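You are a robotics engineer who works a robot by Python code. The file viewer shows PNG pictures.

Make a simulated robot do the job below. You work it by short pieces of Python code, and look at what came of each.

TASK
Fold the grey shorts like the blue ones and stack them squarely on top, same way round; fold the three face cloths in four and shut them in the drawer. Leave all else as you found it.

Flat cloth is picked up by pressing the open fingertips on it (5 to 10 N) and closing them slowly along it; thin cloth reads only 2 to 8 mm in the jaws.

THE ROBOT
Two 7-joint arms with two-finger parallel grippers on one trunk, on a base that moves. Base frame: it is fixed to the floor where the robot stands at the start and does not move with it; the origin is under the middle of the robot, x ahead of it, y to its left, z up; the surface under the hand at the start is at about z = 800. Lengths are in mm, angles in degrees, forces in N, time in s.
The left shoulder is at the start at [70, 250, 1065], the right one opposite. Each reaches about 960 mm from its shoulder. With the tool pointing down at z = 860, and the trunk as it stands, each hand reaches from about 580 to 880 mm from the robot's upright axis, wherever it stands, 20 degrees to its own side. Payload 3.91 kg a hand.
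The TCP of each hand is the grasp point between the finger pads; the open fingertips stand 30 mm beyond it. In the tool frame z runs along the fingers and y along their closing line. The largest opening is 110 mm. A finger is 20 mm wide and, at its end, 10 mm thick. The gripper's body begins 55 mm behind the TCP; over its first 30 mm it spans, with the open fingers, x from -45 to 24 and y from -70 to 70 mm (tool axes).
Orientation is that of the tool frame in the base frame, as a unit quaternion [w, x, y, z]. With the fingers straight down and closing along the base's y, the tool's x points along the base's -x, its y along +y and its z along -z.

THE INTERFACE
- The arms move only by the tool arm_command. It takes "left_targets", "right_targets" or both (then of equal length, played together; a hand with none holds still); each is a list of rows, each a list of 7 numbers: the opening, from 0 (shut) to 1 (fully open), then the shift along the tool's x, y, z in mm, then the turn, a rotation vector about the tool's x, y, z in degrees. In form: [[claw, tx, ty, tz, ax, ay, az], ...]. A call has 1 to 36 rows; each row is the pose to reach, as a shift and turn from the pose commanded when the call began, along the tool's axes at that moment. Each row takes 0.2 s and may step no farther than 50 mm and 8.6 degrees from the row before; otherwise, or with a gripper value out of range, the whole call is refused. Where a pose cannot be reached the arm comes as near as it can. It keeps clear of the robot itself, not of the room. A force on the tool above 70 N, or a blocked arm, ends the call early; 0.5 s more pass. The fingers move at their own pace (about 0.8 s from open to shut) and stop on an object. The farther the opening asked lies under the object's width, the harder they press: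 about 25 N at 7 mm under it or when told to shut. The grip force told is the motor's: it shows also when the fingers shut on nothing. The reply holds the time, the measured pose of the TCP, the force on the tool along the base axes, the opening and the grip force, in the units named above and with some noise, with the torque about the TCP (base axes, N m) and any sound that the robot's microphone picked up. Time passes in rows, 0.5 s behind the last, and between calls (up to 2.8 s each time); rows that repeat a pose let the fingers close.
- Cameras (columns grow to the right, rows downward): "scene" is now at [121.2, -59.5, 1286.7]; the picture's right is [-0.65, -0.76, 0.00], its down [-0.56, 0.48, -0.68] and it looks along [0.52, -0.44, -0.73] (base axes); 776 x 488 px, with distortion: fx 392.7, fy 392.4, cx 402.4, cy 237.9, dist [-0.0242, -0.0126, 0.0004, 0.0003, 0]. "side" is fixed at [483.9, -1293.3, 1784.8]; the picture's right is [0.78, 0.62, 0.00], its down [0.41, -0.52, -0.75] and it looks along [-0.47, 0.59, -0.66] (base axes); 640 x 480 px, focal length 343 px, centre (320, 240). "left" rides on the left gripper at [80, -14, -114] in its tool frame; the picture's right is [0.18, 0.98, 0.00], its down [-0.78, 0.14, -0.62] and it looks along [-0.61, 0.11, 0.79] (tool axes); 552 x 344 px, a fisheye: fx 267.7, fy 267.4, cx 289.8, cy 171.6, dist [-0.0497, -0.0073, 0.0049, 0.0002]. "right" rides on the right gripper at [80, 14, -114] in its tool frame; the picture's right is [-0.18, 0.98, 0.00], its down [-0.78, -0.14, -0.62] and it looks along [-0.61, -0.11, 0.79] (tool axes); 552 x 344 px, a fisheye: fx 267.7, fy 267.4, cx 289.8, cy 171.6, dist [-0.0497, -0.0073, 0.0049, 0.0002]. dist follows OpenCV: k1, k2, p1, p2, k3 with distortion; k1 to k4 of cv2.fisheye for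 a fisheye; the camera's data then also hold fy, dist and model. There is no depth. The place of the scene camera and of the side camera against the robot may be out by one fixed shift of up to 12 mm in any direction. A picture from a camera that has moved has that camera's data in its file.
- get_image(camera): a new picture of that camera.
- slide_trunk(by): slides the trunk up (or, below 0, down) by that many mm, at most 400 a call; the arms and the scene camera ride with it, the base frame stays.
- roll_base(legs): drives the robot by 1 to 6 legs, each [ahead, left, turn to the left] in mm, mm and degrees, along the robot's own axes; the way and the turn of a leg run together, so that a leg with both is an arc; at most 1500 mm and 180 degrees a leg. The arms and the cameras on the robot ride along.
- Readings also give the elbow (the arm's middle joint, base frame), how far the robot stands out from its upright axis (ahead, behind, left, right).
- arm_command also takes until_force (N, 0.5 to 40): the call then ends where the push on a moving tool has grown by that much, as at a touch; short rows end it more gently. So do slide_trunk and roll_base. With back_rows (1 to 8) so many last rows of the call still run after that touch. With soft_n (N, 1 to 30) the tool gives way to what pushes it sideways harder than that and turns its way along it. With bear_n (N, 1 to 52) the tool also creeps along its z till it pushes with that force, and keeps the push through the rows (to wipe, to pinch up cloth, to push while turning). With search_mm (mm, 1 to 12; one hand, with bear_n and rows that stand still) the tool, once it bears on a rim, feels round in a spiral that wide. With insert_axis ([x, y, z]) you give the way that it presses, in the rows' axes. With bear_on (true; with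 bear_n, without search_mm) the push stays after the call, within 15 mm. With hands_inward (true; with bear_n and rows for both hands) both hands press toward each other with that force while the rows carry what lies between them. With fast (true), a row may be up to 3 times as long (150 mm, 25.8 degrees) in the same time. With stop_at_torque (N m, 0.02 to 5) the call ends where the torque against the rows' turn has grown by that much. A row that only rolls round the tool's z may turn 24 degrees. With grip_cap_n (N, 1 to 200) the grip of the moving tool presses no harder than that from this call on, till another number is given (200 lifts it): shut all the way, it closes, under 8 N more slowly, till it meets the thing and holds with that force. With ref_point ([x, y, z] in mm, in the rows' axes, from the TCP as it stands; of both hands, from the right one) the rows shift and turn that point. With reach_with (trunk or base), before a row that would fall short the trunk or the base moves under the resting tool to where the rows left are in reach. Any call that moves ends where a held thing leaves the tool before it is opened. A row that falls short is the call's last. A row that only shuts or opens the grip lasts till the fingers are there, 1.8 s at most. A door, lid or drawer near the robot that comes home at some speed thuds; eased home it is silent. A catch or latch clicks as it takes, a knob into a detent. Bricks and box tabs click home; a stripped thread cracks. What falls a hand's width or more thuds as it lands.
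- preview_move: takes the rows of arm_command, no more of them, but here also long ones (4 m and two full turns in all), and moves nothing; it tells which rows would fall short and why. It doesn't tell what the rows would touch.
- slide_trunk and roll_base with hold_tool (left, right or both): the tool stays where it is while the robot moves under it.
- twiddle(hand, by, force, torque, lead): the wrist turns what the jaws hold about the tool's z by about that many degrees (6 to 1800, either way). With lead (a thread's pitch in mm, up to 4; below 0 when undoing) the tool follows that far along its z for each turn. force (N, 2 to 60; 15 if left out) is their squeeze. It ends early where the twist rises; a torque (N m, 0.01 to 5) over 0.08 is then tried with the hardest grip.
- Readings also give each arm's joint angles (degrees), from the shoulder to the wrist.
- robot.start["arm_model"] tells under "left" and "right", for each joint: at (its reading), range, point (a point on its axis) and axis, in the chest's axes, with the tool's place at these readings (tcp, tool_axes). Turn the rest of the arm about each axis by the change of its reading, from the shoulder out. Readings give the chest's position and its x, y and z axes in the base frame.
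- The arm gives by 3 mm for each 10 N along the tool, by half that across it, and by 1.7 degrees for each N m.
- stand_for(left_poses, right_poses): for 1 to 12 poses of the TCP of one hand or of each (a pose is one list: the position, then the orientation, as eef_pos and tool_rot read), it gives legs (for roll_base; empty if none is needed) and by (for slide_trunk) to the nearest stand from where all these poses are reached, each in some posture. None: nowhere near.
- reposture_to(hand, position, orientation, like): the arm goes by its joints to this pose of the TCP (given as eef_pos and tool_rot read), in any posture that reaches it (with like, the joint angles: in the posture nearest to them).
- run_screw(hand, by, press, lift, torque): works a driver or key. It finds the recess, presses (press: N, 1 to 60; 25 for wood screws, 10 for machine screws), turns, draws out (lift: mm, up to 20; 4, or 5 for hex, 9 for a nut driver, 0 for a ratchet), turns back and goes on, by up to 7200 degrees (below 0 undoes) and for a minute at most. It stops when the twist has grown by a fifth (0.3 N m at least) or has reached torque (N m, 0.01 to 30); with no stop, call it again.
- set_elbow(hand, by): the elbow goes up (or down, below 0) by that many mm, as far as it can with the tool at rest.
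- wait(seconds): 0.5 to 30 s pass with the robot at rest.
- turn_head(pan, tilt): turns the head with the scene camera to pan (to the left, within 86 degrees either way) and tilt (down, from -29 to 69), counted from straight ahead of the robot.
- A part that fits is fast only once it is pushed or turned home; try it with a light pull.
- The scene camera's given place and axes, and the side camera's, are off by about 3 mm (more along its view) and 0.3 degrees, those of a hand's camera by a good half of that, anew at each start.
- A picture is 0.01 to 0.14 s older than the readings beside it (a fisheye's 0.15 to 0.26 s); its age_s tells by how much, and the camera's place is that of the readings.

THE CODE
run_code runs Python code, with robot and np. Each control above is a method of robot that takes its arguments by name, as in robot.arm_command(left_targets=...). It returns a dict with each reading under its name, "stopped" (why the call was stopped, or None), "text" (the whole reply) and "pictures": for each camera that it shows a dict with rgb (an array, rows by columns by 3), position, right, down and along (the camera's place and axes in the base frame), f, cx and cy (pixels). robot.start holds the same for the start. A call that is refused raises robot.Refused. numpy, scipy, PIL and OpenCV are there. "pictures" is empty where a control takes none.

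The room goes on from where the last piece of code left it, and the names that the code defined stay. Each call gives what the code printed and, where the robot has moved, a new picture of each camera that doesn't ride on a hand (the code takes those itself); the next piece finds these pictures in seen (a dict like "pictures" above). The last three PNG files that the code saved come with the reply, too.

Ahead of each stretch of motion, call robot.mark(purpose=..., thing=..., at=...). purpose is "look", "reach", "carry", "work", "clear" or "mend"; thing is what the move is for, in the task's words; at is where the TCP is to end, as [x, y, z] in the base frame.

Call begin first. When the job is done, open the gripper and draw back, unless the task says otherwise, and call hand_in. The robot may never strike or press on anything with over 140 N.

Request:
begin()

```text
The code runs in /workdir/runs/start0.
t: 0.0
left_eef_pos: [495.6, -76.1, 951.7]
left_tool_rot: [-0.003, -0.002, 1.0, 0.001]
left_ft_force: [0.0, 0.0, 0.0]
left_moment: [0.0, 0.0, 0.0]
left_width: 110.0
left_grasp_force: 0.1
left_joint angles: [77.8, 4.2, -64.7, 97.4, 80.1, -115.3, 88.5]
left_elbow: [463.2, 261.0, 988.0]
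right_eef_pos: [411.8, -432.7, 995.3]
right_tool_rot: [-0.004, 0.0, 1.0, 0.001]
right_ft_force: [0.0, 0.0, 0.0]
right_moment: [0.0, 0.0, 0.0]
right_width: 110.0
right_grasp_force: 0.1
right_joint angles: [54.3, 79.2, -29.2, 123.0, -80.8, 115.1, -137.6]
right_elbow: [149.0, -641.0, 1030.1]
trunk travel left (down, up): [-500.0, 440.0]
robot x, y, heading: [-1.7, -3.7, 0.1]
stands out: [550.0, 290.0, 330.0, 720.0]
chest position: [3.7, -2.1, 1064.7]
chest axes: [[1.0, 0.0, -0.0033], [0.0, 1.0, 0.0019], [0.0033, -0.0019, 1.0]]
head pan, tilt: [-40.5, 46.9]
at 0 s; pictures: scene, side
```

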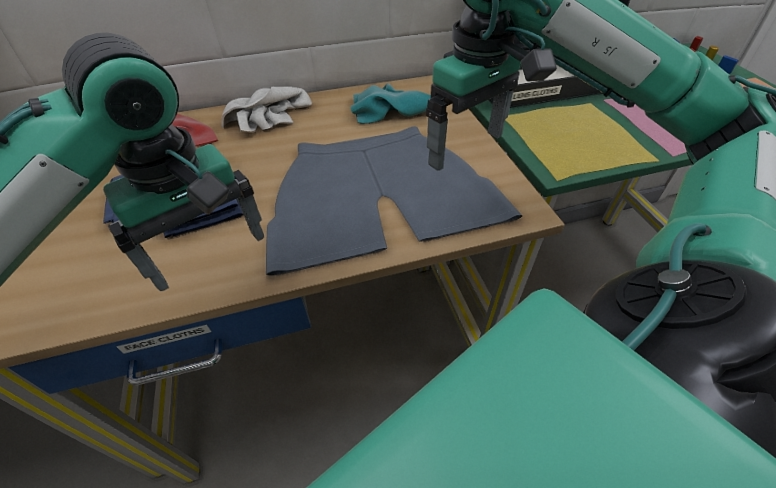

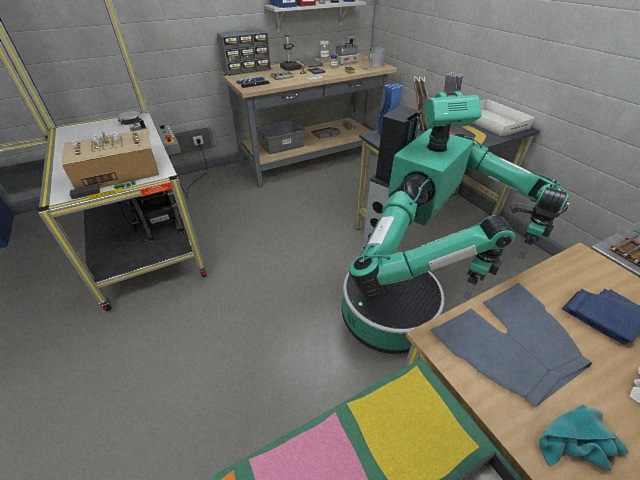

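```python
import numpy as np, cv2
from PIL import Image
print(robot.start.keys())
print(robot.start['arm_model'])
P={}
for c in ['scene','side','left','right']:
    r=robot.get_image(camera=c)
    P[c]=r['pictures'][c]
    print(c,{k:v for k,v in P[c].items() if k!='rgb'})
def save(p,name,s=2,box=None):
    im=Image.fromarray(p['rgb'] if isinstance(p,dict) else p)
    if box: im=im.crop(box)
    im=im.resize((int(im.width*s),int(im.height*s)),Image.LANCZOS)
    im.save(name)
save(P['scene'],'scene.png');save(P['left'],'left.png');save(P['right'],'right.png')
```

```text
dict_keys(['stopped', 'text', 't', 'left_eef_pos', 'left_tool_rot', 'left_ft_force', 'left_moment', 'left_width', 'left_grasp_force', 'left_joint angles', 'left_elbow', 'right_eef_pos', 'right_tool_rot', 'right_ft_force', 'right_moment', 'right_width', 'right_grasp_force', 'right_joint angles', 'right_elbow', 'trunk travel left (down, up)', 'robot x, y, heading', 'stands out', 'chest position', 'chest axes', 'head pan, tilt', 'pictures', 'arm_model'])
{'left': {'at': [77.75, 4.16, -64.66, 97.42, 80.09, -115.31, 88.52], 'range': [[-66.0, 170.0], [-23.0, 147.0], [-147.0, 147.0], [2.0, 144.0], [-164.0, 164.0], [-115.0, 115.0], [-172.0, 172.0]], 'point': [[66.4, 176.5, 0.2], [66.4, 252.1, 0.1], [183.5, 260.7, -24.9], [459.7, 262.9, -75.2], [482.5, 155.1, -27.3], [489.1, -71.9, 80.9], [489.2, -72.1, 25.9]], 'axis': [[0.0, -1.0, 0.0019], [0.2089, 0.0019, 0.9779], [-0.9754, -0.072, 0.2085], [-0.1584, -0.4286, -0.8895], [-0.0262, 0.9024, -0.4301], [-0.9996, -0.0296, -0.0012], [-0.0013, 0.0028, 1.0]], 'slides': [False, False, False, False, False, False, False], 'tcp': [489.3, -72.4, -109.1], 'tool_axes': [[-1.0, -0.0038, -0.0012], [-0.0038, 1.0, -0.0028], [0.0013, -0.0028, -1.0]]}, 'right': {'at': [54.26, 79.23,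 -29.16, 122.97, -80.81, 115.05, -137.58], 'range': [[-66.0, 170.0], [-23.0, 147.0], [-147.0, 147.0], [2.0, 144.0], [-164.0, 164.0], [-115.0, 115.0], [-172.0, 172.0]], 'point': [[66.4, -172.3, 0.9], [66.4, -247.9, 1.0], [84.7, -365.8, -11.8], [145.2, -639.1, -33.0], [236.8, -582.2, 19.7], [405.4, -428.3, 125.5], [405.3, -428.4, 70.5]], 'axis': [[0.0, -1.0, 0.0019], [-0.5814, -0.0016, -0.8136], [0.152, -0.9826, -0.1067], [-0.4147, -0.1614, 0.8955], [0.67, 0.6118, 0.4205], [-0.6741, 0.7386, -0.0006], [-0.002, -0.0026, -1.0]], 'slides': [False, False, False, False, False, False, False], 'tcp': [405.0, -428.7, -64.5], 'tool_axes': [[-1.0, 0.0005, 0.002], [0.0005, 1.0, -0.0026], [-0.002, -0.0026, -1.0]]}}
scene {'position': array([ 121.2,  -59.5, 1286.7]), 'right': array([-6.489e-01, -7.609e-01,  7.000e-04]), 'down': array([-0.5582,  0.4755, -0.6799]), 'along': array([ 0.517 , -0.4416, -0.7333]), 'f': 392.7, 'cx': 402.4, 'cy': 237.9, 'fy': 392.4, 'dist': array([-0.0242, -0.0126,  0.0004,  0.0003,  0.    ]), 'model': 'radial', 'age_s': 0.024}
side {'position': array([  483.9, -1293.3,  1784.8]), 'right': array([0.7848, 0.6198, 0.    ]), 'down': array([ 0.4071, -0.5155, -0.754 ]), 'along': array([-0.4673,  0.5917, -0.6569]), 'f': 342.7, 'cx': 320.0, 'cy': 240.0, 'age_s': 0.078}
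left {'position': array([ 416.3,  -92.1, 1066. ]), 'right': array([-0.1841,  0.9829,  0.004 ]), 'down': array([0.7789, 0.1435, 0.6105]), 'along': array([ 0.5995,  0.1156, -0.792 ]), 'f': 267.7, 'cx': 289.8, 'cy': 171.6, 'fy': 267.4, 'dist': array([-0.0497, -0.0073,  0.0049,  0.0002]), 'model': 'fisheye', 'age_s': 0.176}
right {'position': array([ 331.8, -418.4, 1110. ]), 'right': array([0.1762, 0.9843, 0.0012]), 'down': array([ 0.782 , -0.1407,  0.6072]), 'along': array([ 0.5978, -0.106 , -0.7946]), 'f': 267.7, 'cx': 289.8, 'cy': 171.6, 'fy': 267.4, 'dist': array([-0.0497, -0.0073,  0.0049,  0.0002]), 'model': 'fisheye', 'age_s': 0.2}
at 0 s; pictures: scene.png, left.png, right.png
```

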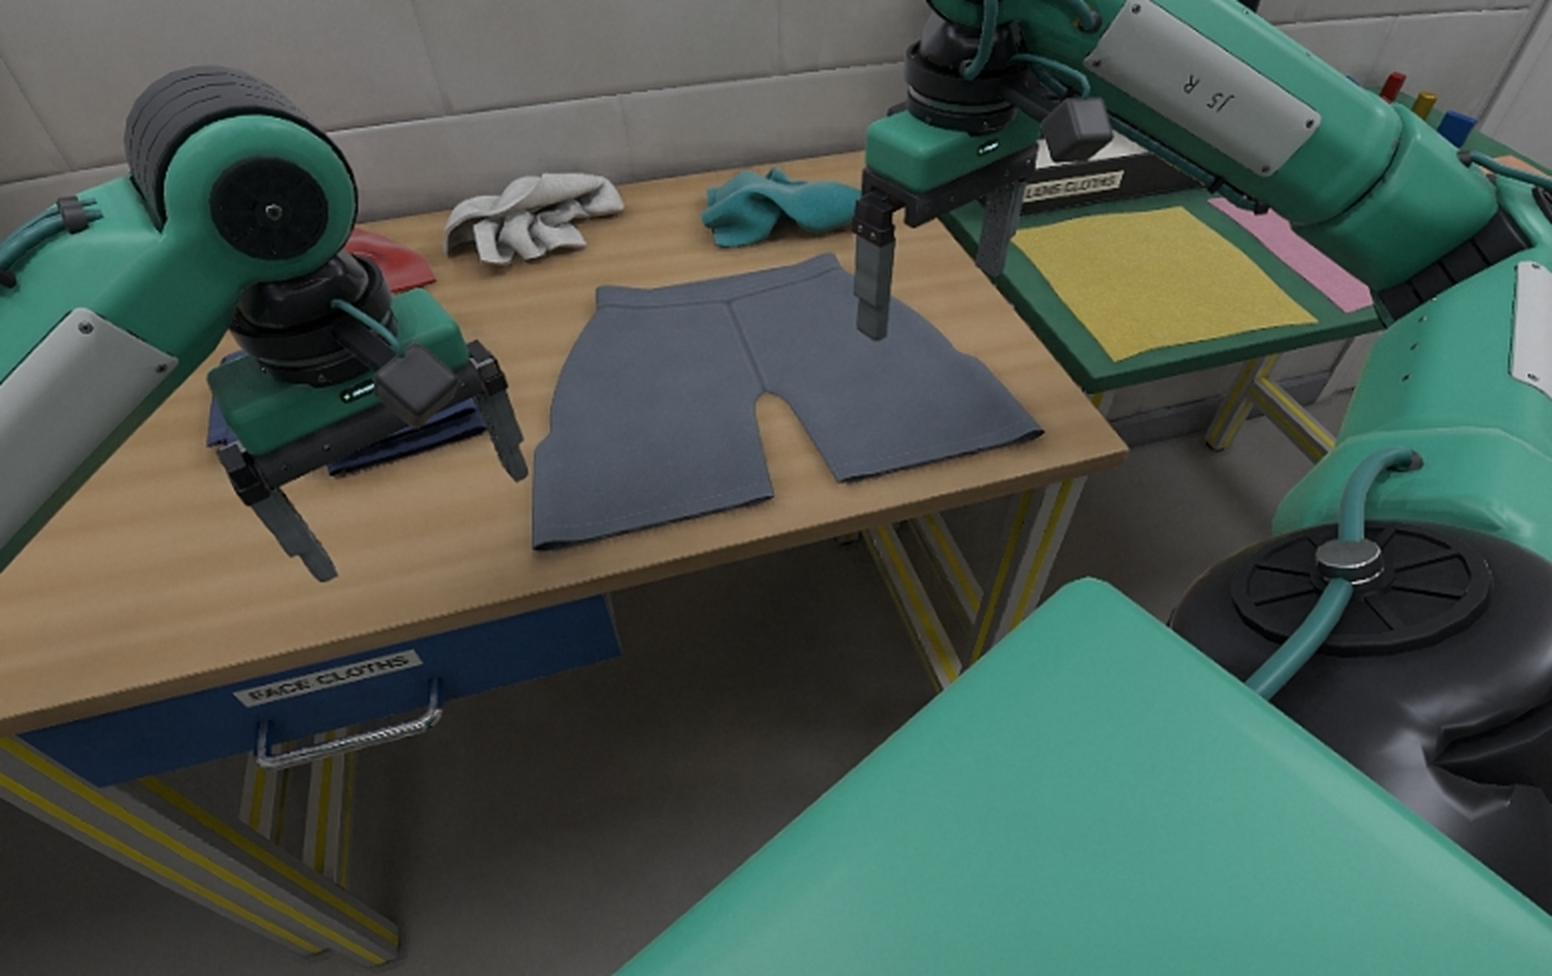

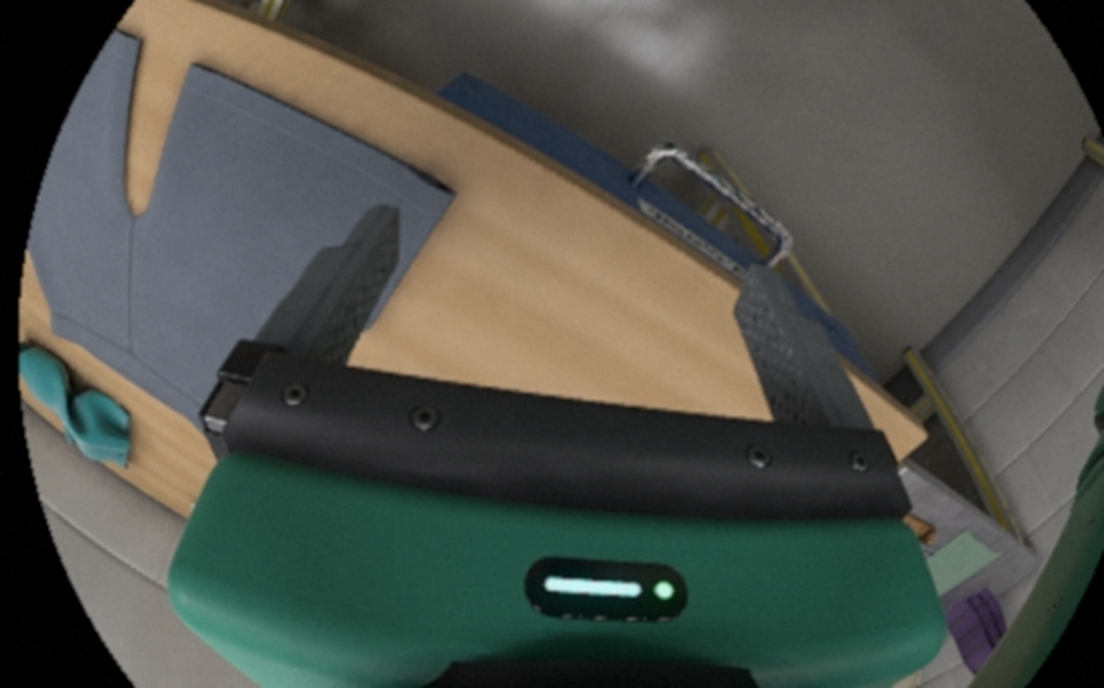

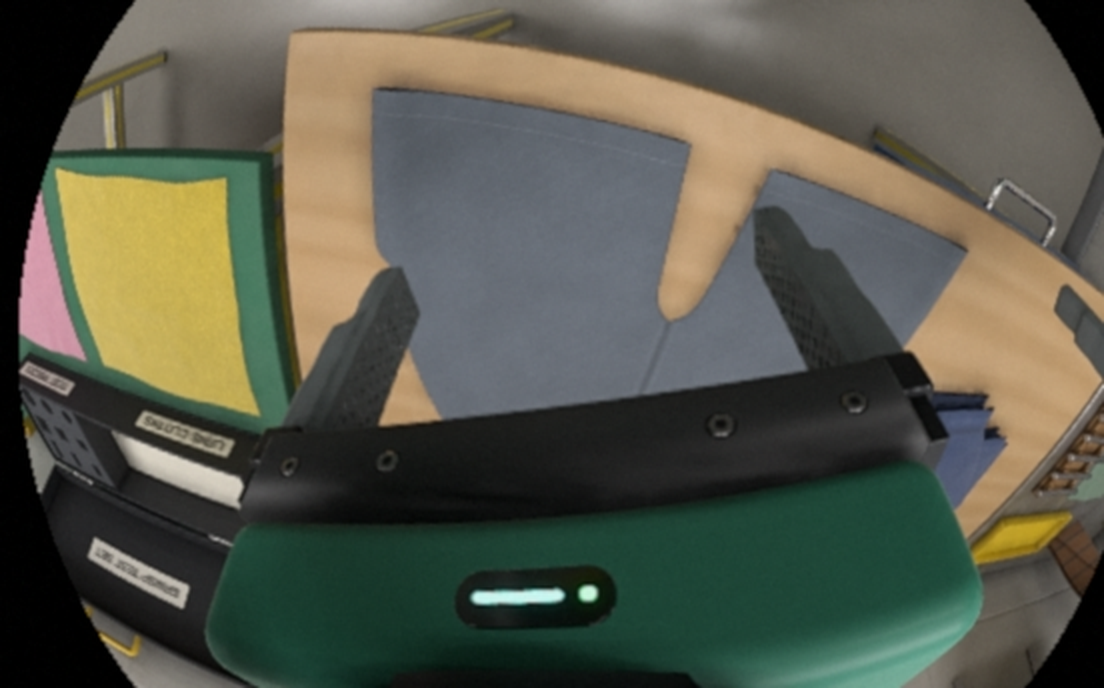

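```python
from scipy.spatial.transform import Rotation as Rot
def proj(p,X):
    X=np.atleast_2d(np.asarray(X,float))
    d=X-p['position']
    x=d@p['right'];y=d@p['down'];z=d@p['along']
    m=p.get('model');fy=p.get('fy',p['f'])
    if m=='fisheye':
        r=np.hypot(x,y);th=np.arctan2(r,z);k=p['dist']
        td=th*(1+k[0]*th**2+k[1]*th**4+k[2]*th**6+k[3]*th**8)
        s=td/np.maximum(r,1e-9);u=x*s;v=y*s
        bad=th>1.4
    else:
        u=x/z;v=y/z;bad=z<=0
        if m=='radial':
            k1,k2,p1,p2,k3=p['dist'];r2=u*u+v*v
            bad=bad|(r2>2.2)
            f=1+k1*r2+k2*r2**2+k3*r2**3
            u,v=u*f+2*p1*u*v+p2*(r2+2*u*u),v*f+p1*(r2+2*v*v)+2*p2*u*v
    out=np.stack([p['cx']+p['f']*u,p['cy']+fy*v],-1)
    out[bad]=-1e4
    return out
def ray(p,uv):
    uv=np.array(uv,float).reshape(-1,1,2)
    K=np.array([[p['f'],0,p['cx']],[0,p.get('fy',p['f']),p['cy']],[0,0,1]])
    m=p.get('model')
    if m=='fisheye': n=cv2.fisheye.undistortPoints(uv,K,np.array(p['dist'],float))
    elif m=='radial': n=cv2.undistortPointsIter(uv,K,np.array(p['dist'],float),None,None,(3,50,1e-9))
    else: n=cv2.undistortPoints(uv,K,None)
    n=n.reshape(-1,2)
    d=n[:,:1]*p['right']+n[:,1:]*p['down']+p['along']
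    return d/np.linalg.norm(d,axis=1,keepdims=True)
def onz(p,uv,z=800):
    d=ray(p,uv);t=(z-p['position'][2])/d[:,2]
    return p['position']+d*t[:,None]
def tri(obs):
    A=np.zeros((3,3));b=np.zeros(3);ds=[]
    for p,uv in obs:
        d=ray(p,uv)[0];M=np.eye(3)-np.outer(d,d);A+=M;b+=M@p['position'];ds.append((M,p['position']))
    X=np.linalg.solve(A,b)
    return X,[float(np.linalg.norm(M@(X-o))) for M,o in ds]
# corner of table and shorts corners
print(tri([(P['scene'],(1128/2,451/2)),(P['side'],(407,333)),(P['right'],(291/2,31/2))]))
print(tri([(P['scene'],(1044/2,432/2)),(P['side'],(432,330)),(P['right'],(373/2,89/2))]))
print(tri([(P['scene'],(533/2,548/2)),(P['side'],(519,283)),(P['right'],(968/2,249/2)),(P['left'],(455/2,194/2))]))
print(onz(P['scene'],[(1128/2,451/2),(0,722/2),(360/2,222/2),(860/2,153/2)]))
print(onz(P['side'],[(407,333),(580,243),(520,478)]))
save(P['side'],'side.png',4,(380,200,640,480))
```

```text
(array([ 300.86425728, -592.79949838,  796.31599575]), [4.45310202884164, 2.429970595983892, 6.3462475902994875])
(array([ 360.04746971, -542.13127236,  809.21682906]), [2.1980575564932225, 5.332423734631803, 7.386996383390657])
(array([ 530.77650553, -137.84657998,  805.63242613]), [6.1169034025078215, 4.584501441762316, 6.9595628151098845, 3.0247329432005747])
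[[ 303.59914662 -587.09268529  800.        ]
 [ 646.24732145  213.71811351  800.        ]
 [1143.59653009 -212.57064988  800.        ]
 [ 876.79497875 -804.23518192  800.        ]]
[[ 303.75968006 -596.97682799  800.        ]
 [ 679.34094671  276.17136949  800.        ]
 [ 711.99745071 -796.61395745  800.        ]]
at 0 s; pictures: side.png
```

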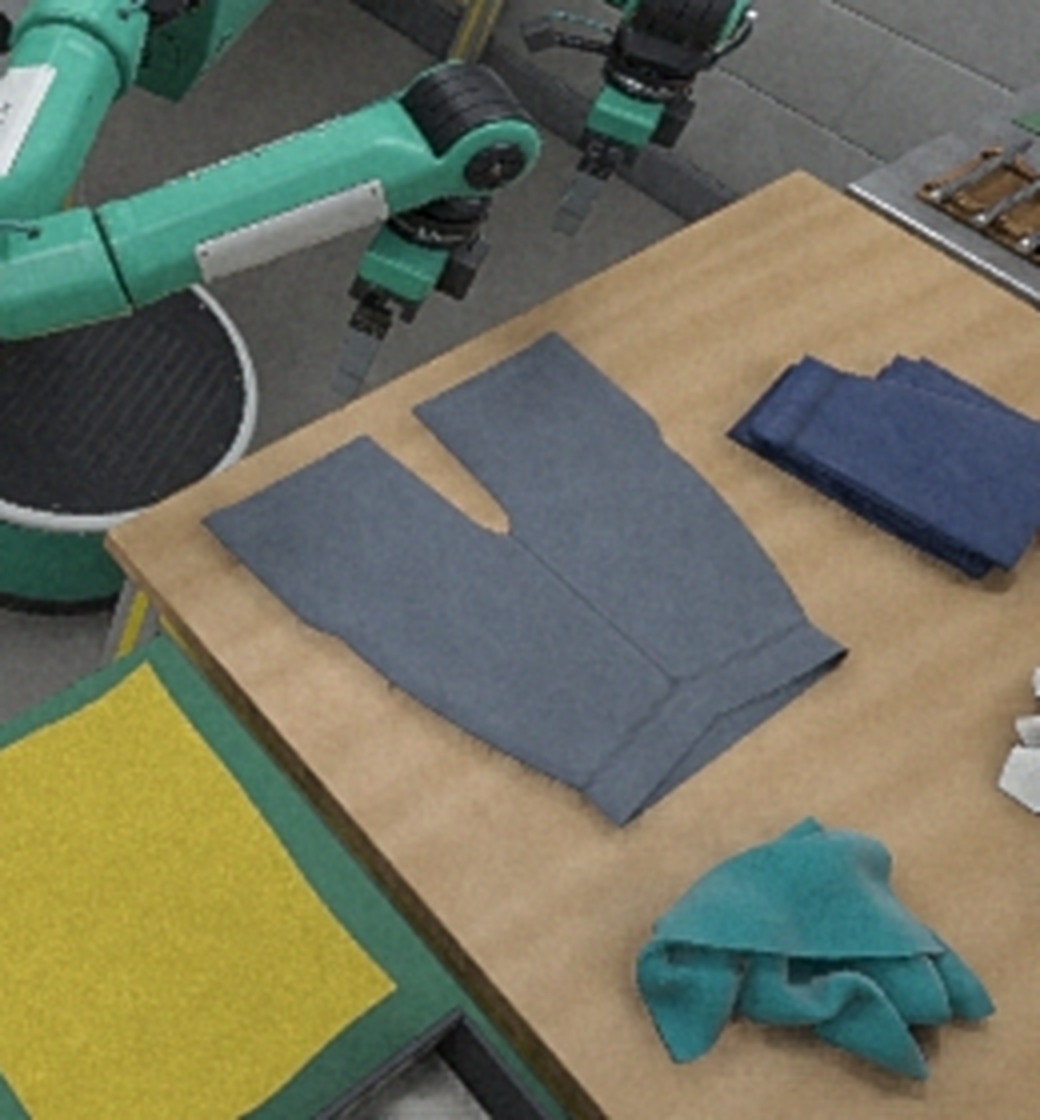

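```python
TH=np.radians(-23.2)
U=np.array([np.cos(TH),np.sin(TH),0]);V=np.array([-np.sin(TH),np.cos(TH),0]);Z=np.array([0,0,1.])
O=np.array([303,-592,0.])
def T2B(u,v,z=800): return O+u*U+v*V+z*Z
def B2T(X):
    X=np.asarray(X,float);d=X-O
    return np.stack([d@U,d@V,d@Z],-1)
def top(p,name=None,ur=(-100,750),vr=(-100,1050),z=800,s=1.2,grid=50,pts=None,gain=1.0):
    # picture: up = +u, left = +v
    H=int((ur[1]-ur[0])*s);W=int((vr[1]-vr[0])*s)
    uu=ur[1]-np.arange(H)/s;vv=vr[1]-np.arange(W)/s
    UU,VV=np.meshgrid(uu,vv,indexing='ij')
    X=O+UU[...,None]*U+VV[...,None]*V+z*Z
    px=proj(p,X.reshape(-1,3)).reshape(H,W,2).astype(np.float32)
    im=cv2.remap(p['rgb'],px[...,0],px[...,1],cv2.INTER_CUBIC)
    if gain!=1: im=np.clip(im.astype(float)*gain,0,255).astype(np.uint8)
    if grid:
        ov=im.copy()
        for u in range(int(np.ceil(ur[0]/grid))*grid,ur[1]+1,grid):
            y=int(round((ur[1]-u)*s));cv2.line(ov,(0,y),(W,y),(255,255,255),1)
        for v in range(int(np.ceil(vr[0]/grid))*grid,vr[1]+1,grid):
            x=int(round((vr[1]-v)*s));cv2.line(ov,(x,0),(x,H),(255,255,255),1)
        im=cv2.addWeighted(im,0.8,ov,0.2,0)
        for u in range(int(np.ceil(ur[0]/grid))*grid,ur[1]+1,grid):
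            y=int(round((ur[1]-u)*s));cv2.putText(im,str(u),(2,y-2),0,0.42,(255,255,0),1)
        for v in range(int(np.ceil(vr[0]/grid))*grid,vr[1]+1,grid):
            x=int(round((vr[1]-v)*s));cv2.putText(im,str(v),(x+2,12),0,0.42,(255,255,0),1)
    if pts is not None:
        for q in pts:
            cv2.drawMarker(im,(int(round((vr[1]-q[1])*s)),int(round((ur[1]-q[0])*s))),(255,0,255),cv2.MARKER_CROSS,10,1)
    if name: Image.fromarray(im).save(name)
    return im
top(P['scene'],'t1.png');top(P['side'],'t2.png');top(P['right'],'t3.png')
print(B2T([0,0,0]))
```

```text
[-511.71161827  424.76372223    0.        ]
at 0 s; pictures: t1.png, t2.png, t3.png
```

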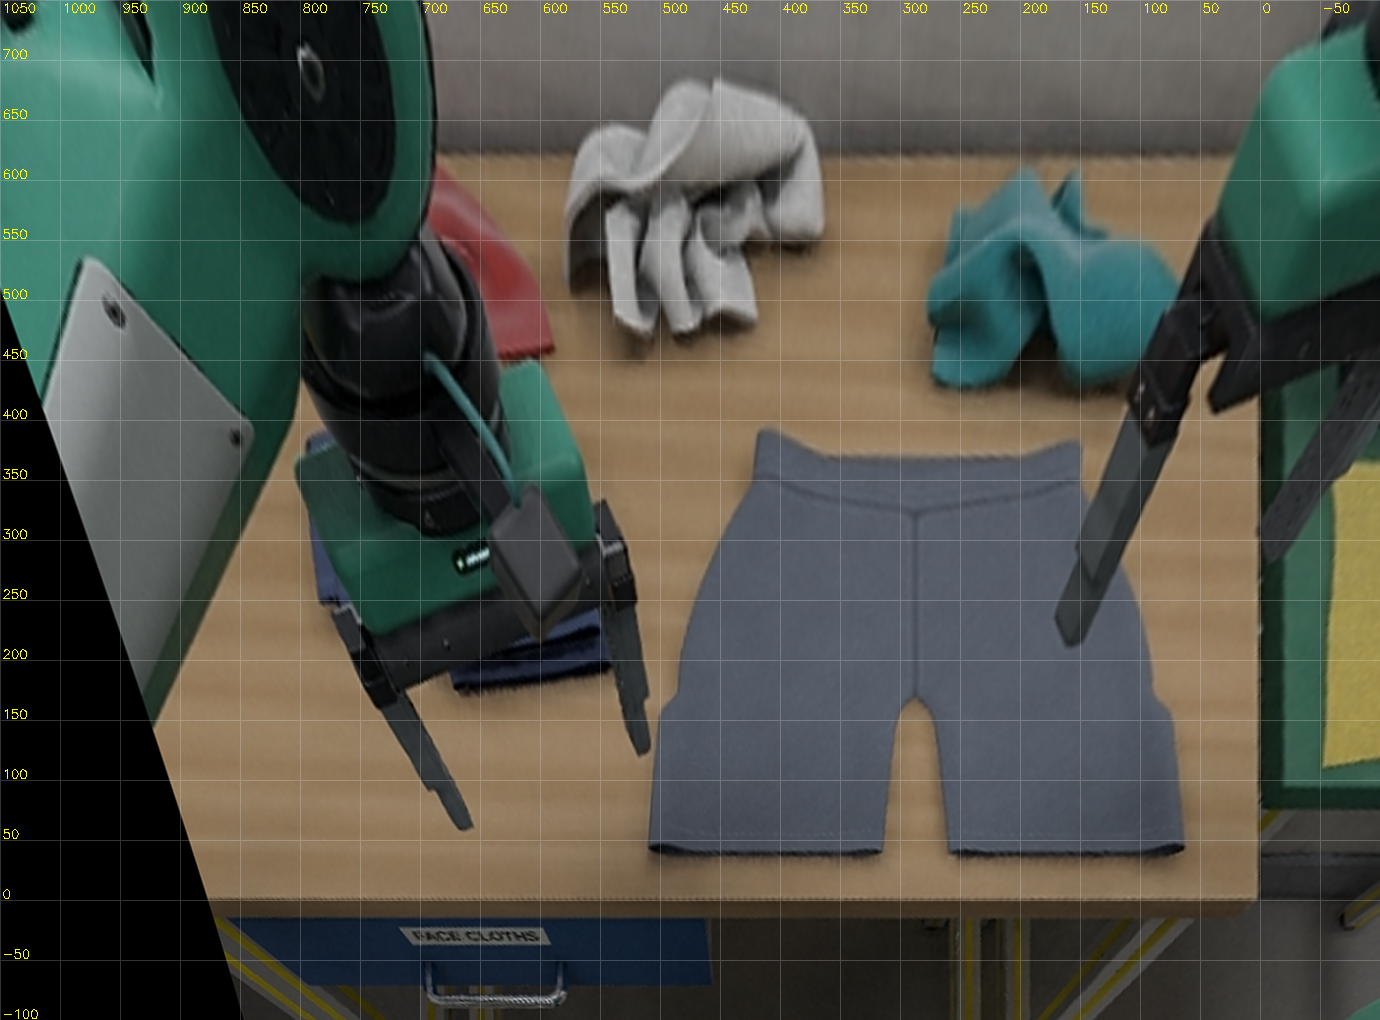

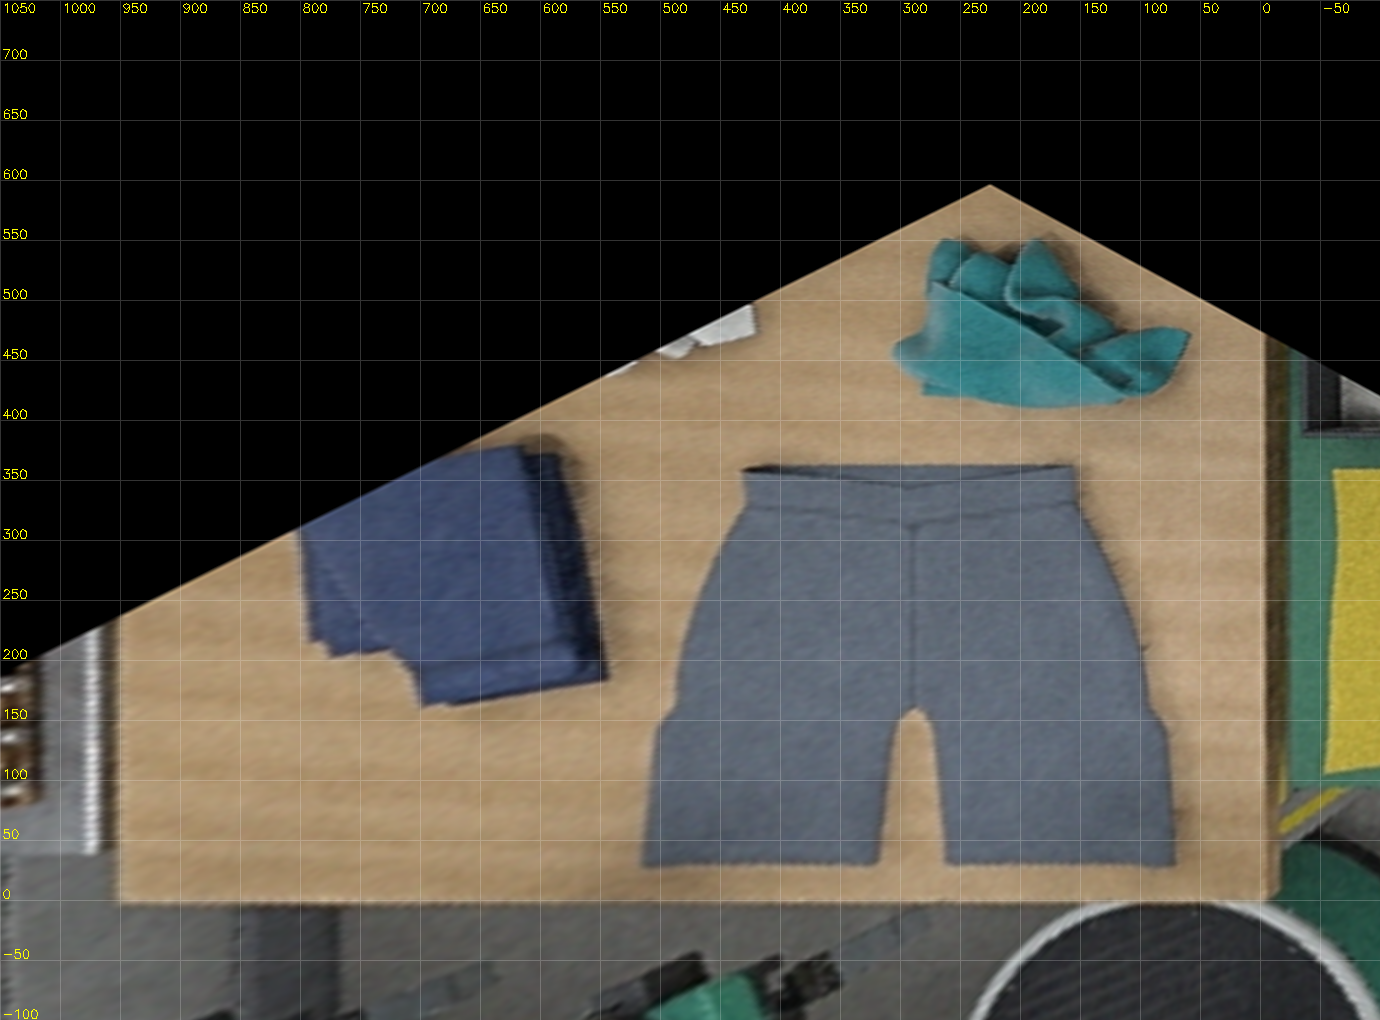

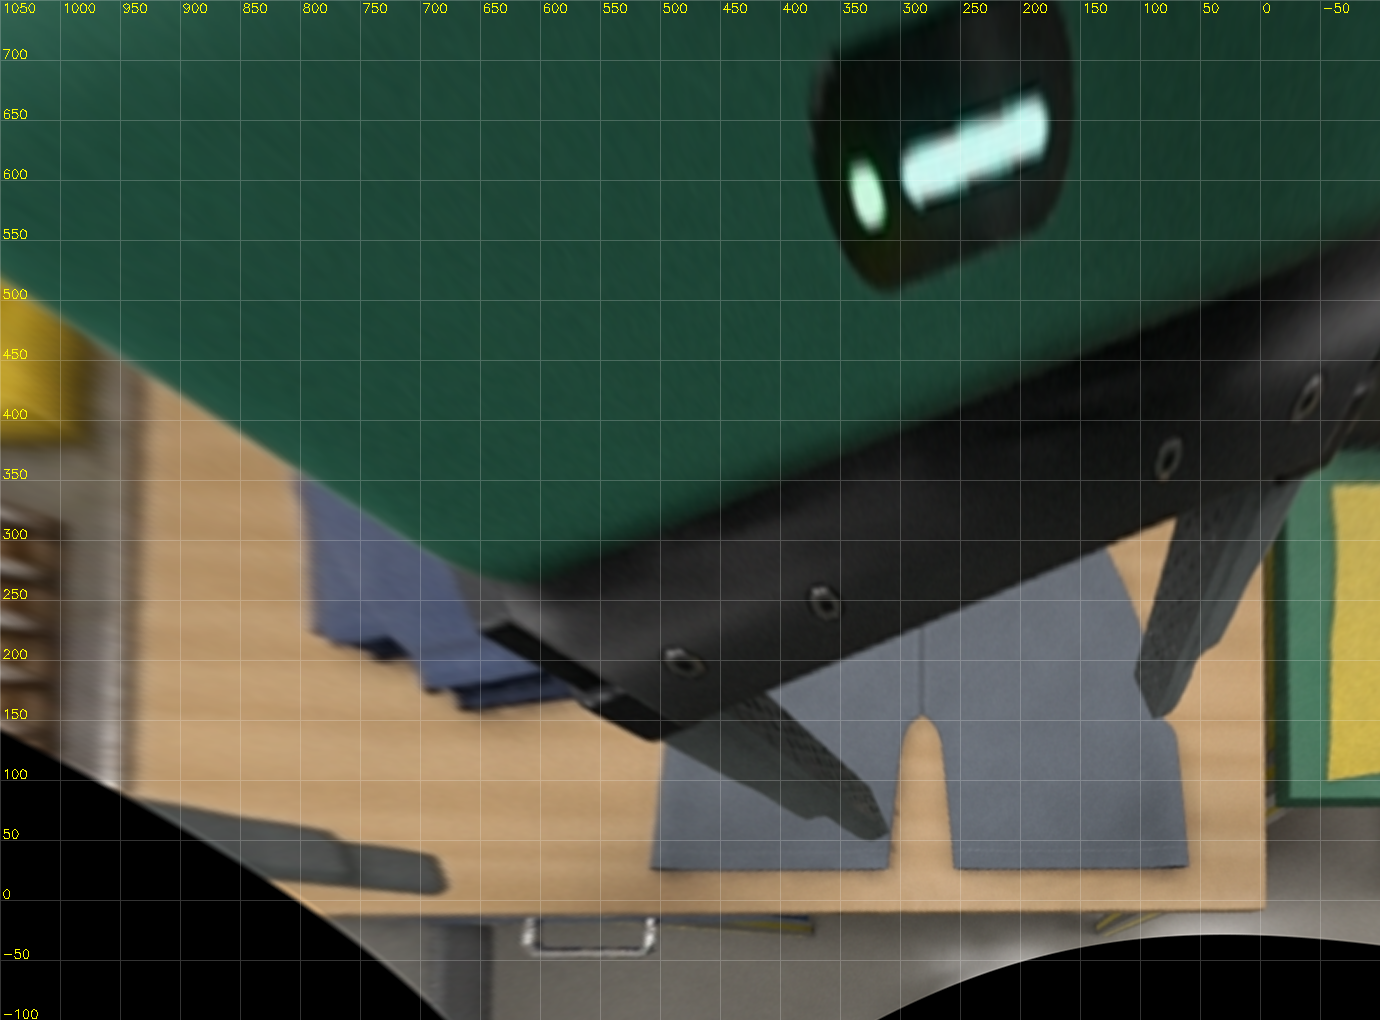

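```python
def snap(c,n=4):
    ims=[]
    for i in range(n):
        p=robot.get_image(camera=c)['pictures'][c];ims.append(p['rgb'].astype(float))
    p=dict(p);p['rgb']=np.clip(np.mean(ims,0)+0.5,0,255).astype(np.uint8)
    return p
def gam(a,g=0.6): return (255*(np.asarray(a)/255.)**g).astype(np.uint8)
S0={c:snap(c,8) for c in ['scene','side','right','left']}
save(gam(S0['side']['rgb']),'a.png',10,(550,270,640,360))
save(gam(S0['right']['rgb']),'b.png',10,(440,170,530,270))
save(gam(S0['scene']['rgb']),'c.png',7,(90,100,280,260))
print(robot.get_image(camera='side')['text'])
```

```text
taken
at 0 s; pictures: a.png, b.png, c.png
```

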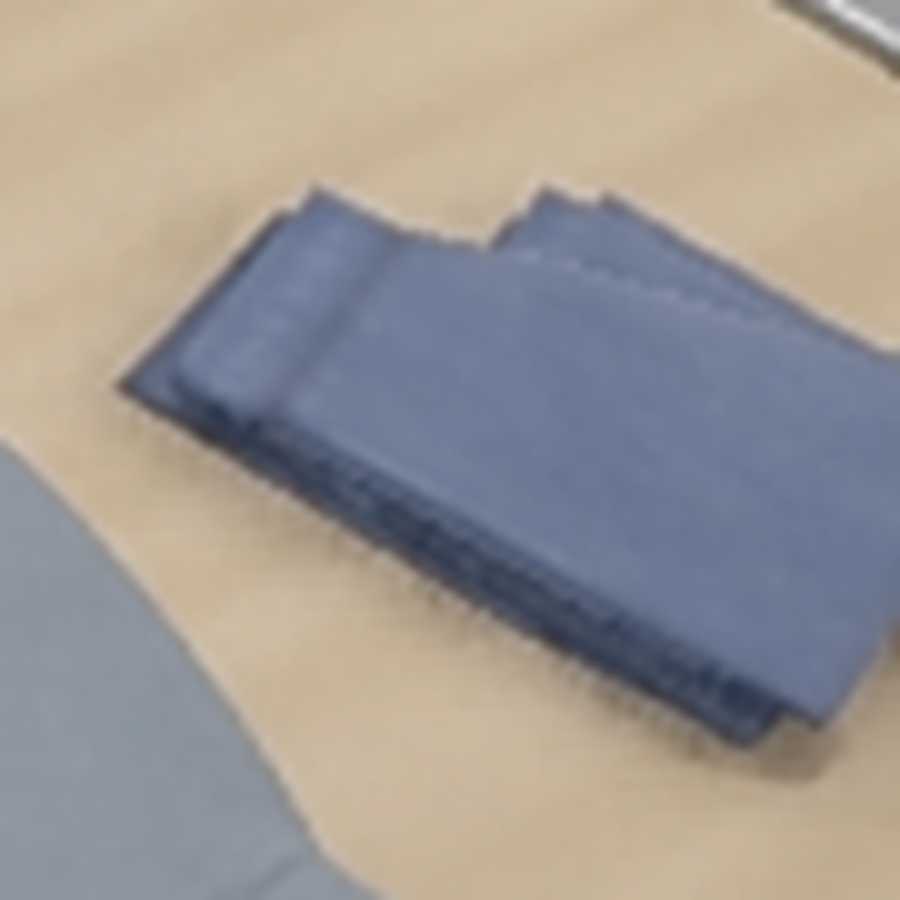

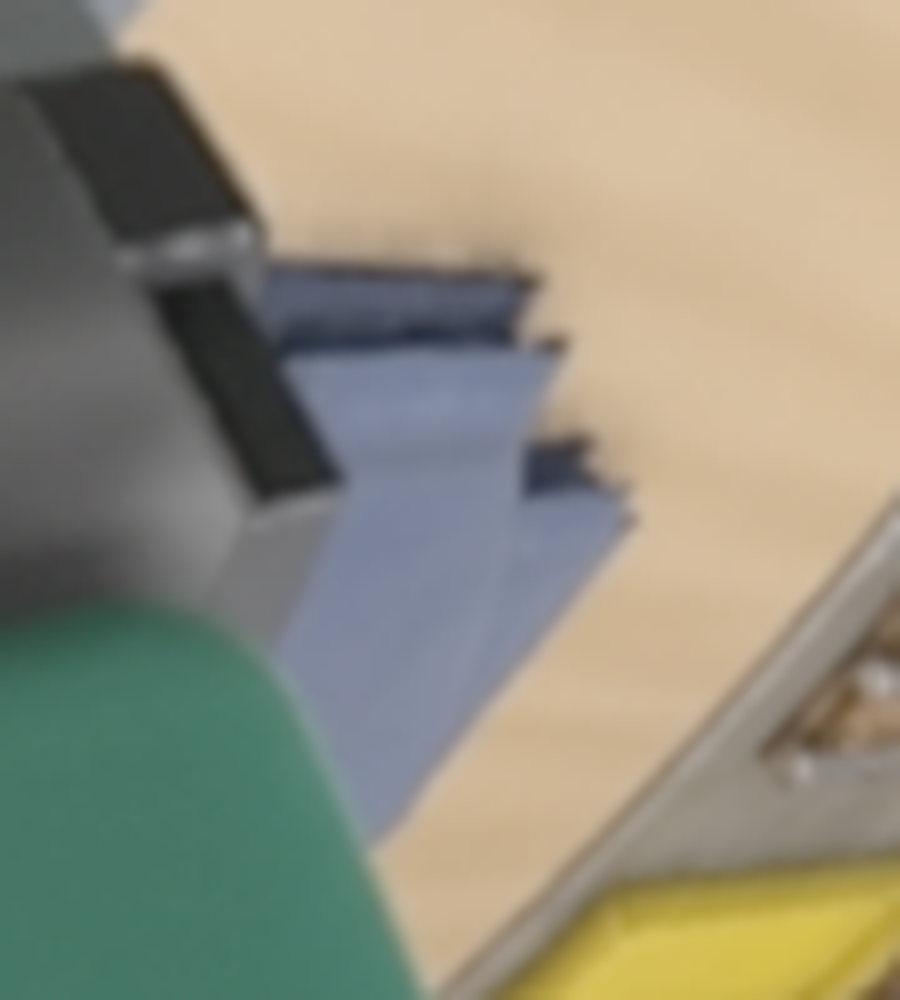

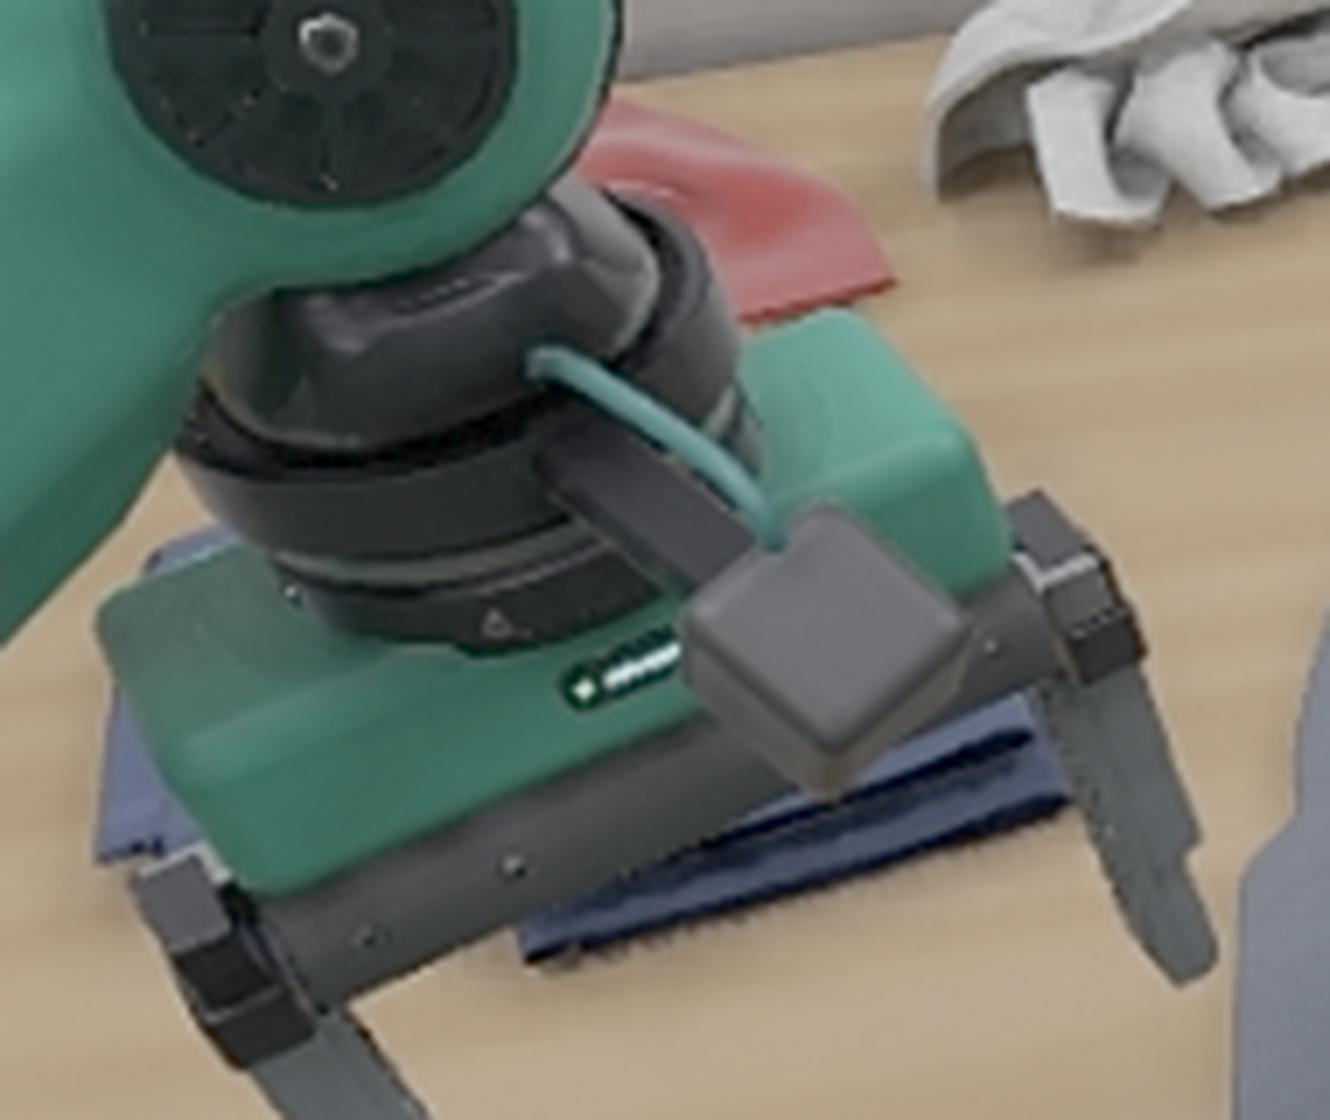

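```python
def trT(obs):
    X,e=tri(obs);return np.round(B2T(X),1),np.round(e,1)
print('bottom waist L',trT([(S0['side'],(578.0,290.8)),(S0['right'],(493.5,197.5)),(S0['scene'],(164.5,236.9))]))
print('top waist L',trT([(S0['side'],(581.2,288.2)),(S0['right'],(496,204))]))
print('hem top',trT([(S0['side'],(604.2,288.3)),(S0['right'],(502.5,218.3))]))
AM=robot.start['arm_model']
def fk(h,q):
    m=AM[h];R=np.eye(3);t=np.zeros(3);pts=[];axs=[]
    for i in range(7):
        a=np.array(m['axis'][i]);a=a/np.linalg.norm(a);p=np.array(m['point'][i])
        pts.append(R@p+t);axs.append(R@a)
        Ri=Rot.from_rotvec(a*np.radians(q[i]-m['at'][i])).as_matrix()
        t=R@(p-Ri@p)+t;R=R@Ri
    return R@np.array(m['tcp'])+t,R@np.array(m['tool_axes']).T,np.array(pts),np.array(axs)
def ik(h,p,Rt,q0,it=80,marg=3):
    q=np.array(q0,float);rg=np.array(AM[h]['range']);lo=rg[:,0]+marg;hi=rg[:,1]-marg
    for _ in range(it):
        x,R,pts,axs=fk(h,q)
        e=np.r_[p-x,200*Rot.from_matrix(Rt@R.T).as_rotvec()]
        if np.linalg.norm(e)<0.5: break
        J=np.vstack([np.cross(axs,x-pts).T,200*axs.T])
        free=np.ones(7,bool)
        for k in range(3):
            Jf=J*free
            dq=np.degrees(Jf.T@np.linalg.solve(Jf@Jf.T+100*np.eye(6),e))
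            v=((q<=lo)&(dq<0))|((q>=hi)&(dq>0))
            if not v.any(): break
            free&=~v
        dq*=min(1,15/max(1e-9,np.abs(dq).max()))
        q=np.clip(q+dq,lo,hi)
    return q,np.linalg.norm(e)
RD=np.diag([-1.,1,-1])
for dz in [0,150,250,350]:
    print('trunk',dz)
    for y in [-200,0,200,400]:
        s=''
        for x in range(250,900,50):
            best=min(ik('left',np.array([x,y,830-1065-dz]),RD,q0)[1] for q0 in [AM['left']['at'],[40,60,-30,100,-80,110,-100],[50,40,-50,90,60,-90,60]])
            s+=' %d'%x if best<1 else ' ---'
        print(y,s)
```

```text
bottom waist L (array([163.7, 667.6, 804.6]), array([2. , 7. , 5.3]))
top waist L (array([166.3, 678.4, 812.3]), array([2.8, 2.8]))
hem top (array([206.1, 759.8, 808.4]), array([1.9, 1.9]))
trunk 0
-200  250 300 350 400 450 500 550 600 650 --- --- --- ---
0  250 300 350 400 450 500 550 600 650 700 750 --- ---
200  --- --- --- 400 450 500 550 600 650 700 750 800 ---
400  --- --- 350 400 450 500 550 600 650 700 750 800 ---
trunk 150
-200  250 300 350 400 450 500 550 600 --- --- --- --- ---
0  250 300 350 400 450 500 550 600 650 700 750 --- ---
200  --- 300 350 400 450 500 550 600 650 700 750 800 ---
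400  250 300 350 400 450 500 550 600 650 700 750 --- ---
trunk 250
-200  250 300 350 400 450 500 550 --- --- --- --- --- ---
0  250 300 350 400 450 500 550 600 650 700 --- --- ---
200  250 300 350 400 450 500 550 600 650 700 750 --- ---
400  250 300 350 400 450 500 550 600 650 700 750 --- ---
trunk 350
-200  250 300 350 400 450 500 --- --- --- --- --- --- ---
0  250 300 350 400 450 500 550 600 650 --- --- --- ---
200  250 300 350 400 450 500 550 600 650 700 --- --- ---
400  250 300 350 400 450 500 550 600 650 700 --- --- ---
at 0 s; pictures: none, as the robot has not moved
```

```python
from scipy.spatial.transform import Slerp
from scipy.interpolate import PchipInterpolator
ST=dict(robot.start);CL={'left':1.0,'right':1.0}
def upd(r):
    for k,v in r.items():
        if k not in('pictures',): ST[k]=v
    return r
def q2R(q): return Rot.from_quat([q[1],q[2],q[3],q[0]]).as_matrix()
def R2q(R):
    q=Rot.from_matrix(R).as_quat();return [float(q[3]),float(q[0]),float(q[1]),float(q[2])]
def pose(h): return np.array(ST[h+'_eef_pos'],float),q2R(ST[h+'_tool_rot'])
def ori(yaw=0,tilt=0,tdir=None):
    # yaw in table axes: 0 = closing along v, camera on the -u side. tilt: fingers lean toward table direction tdir (deg from +u toward +v)
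    R=Rot.from_euler('z',np.degrees(TH)+yaw,degrees=True).as_matrix()@RD
    if tilt:
        a=np.radians(yaw if tdir is None else tdir);d=np.cos(a)*U+np.sin(a)*V
        R=Rot.from_rotvec(np.cross(-Z,d)*np.radians(tilt)).as_matrix()@R
    return R
def W(u,v,z,R=None,c=None): return (T2B(u,v,z),R,c)
def plan(L=None,R=None,step=35,rstep=7,ease=True,smooth=True,n=None,tail=0):
    hs={h:w for h,w in(('left',L),('right',R)) if w}
    K=max(len(w) for w in hs.values());D={}
    for h,w in hs.items():
        p,Rm=pose(h);ps=[p];Rs=[Rm];cs=[CL[h]]
        w=list(w)+[(None,None,None)]*(K-len(w))
        for a,b,c in w:
            ps.append(ps[-1] if a is None else np.array(a,float));Rs.append(Rs[-1] if b is None else b);cs.append(cs[-1] if c is None else c)
        D[h]=(np.array(ps),Rot.from_matrix(np.array(Rs)),np.array(cs))
    seg=np.zeros(K)
    for ps,Rs,cs in D.values():
        seg=np.maximum(seg,np.linalg.norm(np.diff(ps,axis=0),axis=1)/step)
        seg=np.maximum(seg,np.degrees((Rs[:-1].inv()*Rs[1:]).magnitude())/rstep)
        seg=np.maximum(seg,np.abs(np.diff(cs))*2)
    seg=np.maximum(seg,0.05);ts=np.r_[0,np.cumsum(seg)]
    N=n or max(1,int(np.ceil(ts[-1]+(1.5 if ease else 0))))
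    while True:
        if ease and N>=4:
            w=np.ones(N);w[0]=w[-1]=0.4;w[1]=w[-2]=0.85
        else: w=np.ones(N)
        tt=np.minimum(np.cumsum(w)/w.sum()*ts[-1],ts[-1]);out={};ok=True
        for h,(ps,Rs,cs) in D.items():
            if smooth and K>1:
                pT=B2T(ps);q=PchipInterpolator(ts,pT)(tt);pp=O+q[:,:1]*U+q[:,1:2]*V+q[:,2:]*Z
            else: pp=np.stack([np.interp(tt,ts,ps[:,i]) for i in range(3)],1)
            RR=Slerp(ts,Rs)(tt);cc=np.interp(tt,ts,cs)
            R0=Rs[0];sh=R0.inv().apply(pp-ps[0]);rv=(R0.inv()*RR).as_rotvec(degrees=True)
            if np.linalg.norm(np.diff(np.vstack([np.zeros(3),sh]),axis=0),axis=1).max()>49: ok=False
            al=Rot.concatenate([R0,RR])
            if np.degrees((al[:-1].inv()*al[1:]).magnitude()).max()>8.3: ok=False
            rows=np.c_[np.clip(cc,0,1),sh,rv]
            if tail: rows=np.vstack([rows]+[rows[-1:]]*tail)
            out[h+'_targets']=np.round(rows,3).tolist()
        if ok: return out
        N+=1
def rep(r=None):
    r=r or ST
    s='t=%.1f stopped=%s'%(r['t'],r.get('stopped'))
    for h in('left','right'):
        f=np.array(ST[h+'_ft_force'])
        s+='\n %s uvz %s w %.1f gf %.1f F(uvz) %s q %s'%(h,np.round(B2T(ST[h+'_eef_pos']),1),ST[h+'_width'],ST[h+'_grasp_force'],np.round([f@U,f@V,f[2]],1),np.round(ST[h+'_joint angles']).astype(int))
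    ex=[l for l in r['text'].split('\n') if not any(l.startswith(k) for k in('t:','left_','right_','trunk travel','robot x','stands out','chest','head pan'))]
    print(s,'\n',' | '.join(ex))
def cmd(rows,quiet=False,**kw):
    r=upd(robot.arm_command(**rows,**kw))
    for h in('left','right'):
        if h+'_targets' in rows: CL[h]=rows[h+'_targets'][-1][0]
    if not quiet or r['stopped']: rep(r)
    return r
def move(L=None,R=None,step=35,rstep=7,ease=True,smooth=True,n=None,tail=0,quiet=False,**kw):
    return cmd(plan(L,R,step,rstep,ease,smooth,n,tail),quiet=quiet,**kw)
def prev(L=None,R=None,**kw):
    rows=plan(L,R,**kw);print(len(list(rows.values())[0]),'rows:',robot.preview_move(**rows)['text'])
def mark(purpose,thing,uvz): robot.mark(purpose=purpose,thing=thing,at=[float(x) for x in T2B(*uvz)])
tg=[W(205,575,945,ori(28,15))]
prev(L=tg)
```

```text
9 rows: every row is in reach
at 0 s; pictures: scene, side
```

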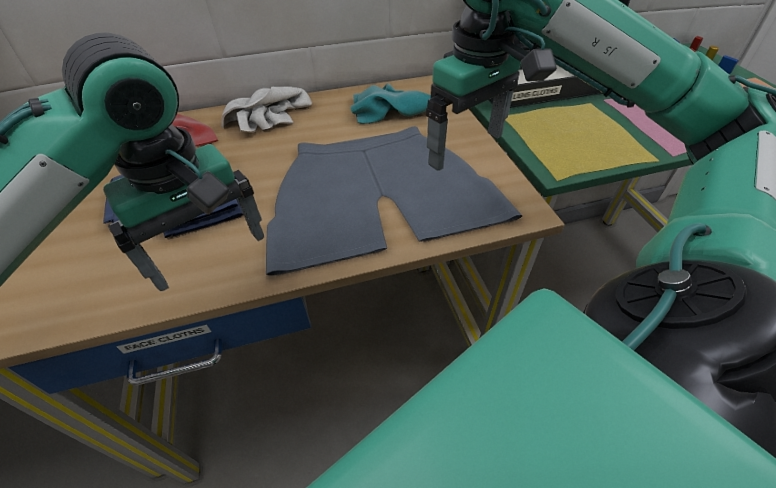

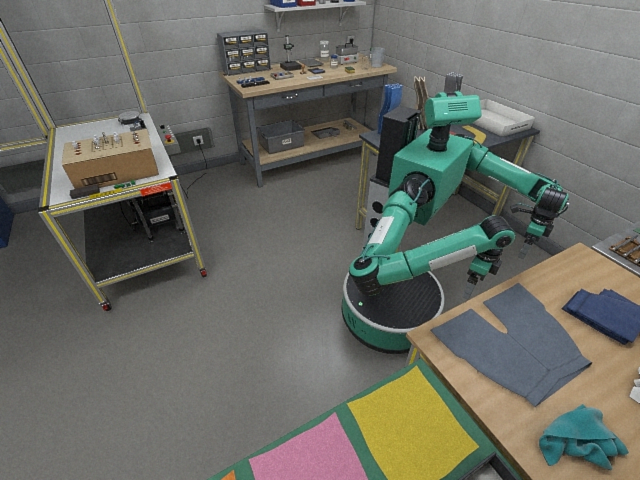

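```python
CAM={}
for h in('left','right'):
    p,Rm=pose(h);c=P[h]
    CAM[h]={k:Rm.T@(c[k]-(p if k=='position' else 0)) for k in('position','right','down','along')}
def camat(h,p,Rm):
    c=dict(S0[h])
    for k in('position','right','down','along'): c[k]=Rm@CAM[h][k]+(p if k=='position' else 0)
    return c
def sim(h,w,poly,name):
    c=camat(h,w[0],w[1]);px=proj(c,[T2B(*q) for q in poly])
    im=S0[h]['rgb'].copy();cv2.polylines(im,[px.astype(np.int32)],True,(255,0,0),1);save(im,name,1.5);print(np.round(B2T(c['position'])))
blue=[(183,545,810),(163,675,810),(205,760,810),(345,780,810),(375,585,810)]
sim('left',W(205,600,935,ori(28,25)),blue,'a.png')
sim('left',W(230,620,925,ori(23,20)),blue,'b.png')
prev(L=[W(230,620,925,ori(23,20))])
```

```text
[ 106.  530. 1004.]
[ 131.  561. 1005.]
10 rows: every row is in reach
at 0 s; pictures: scene, side, a.png, b.png
```

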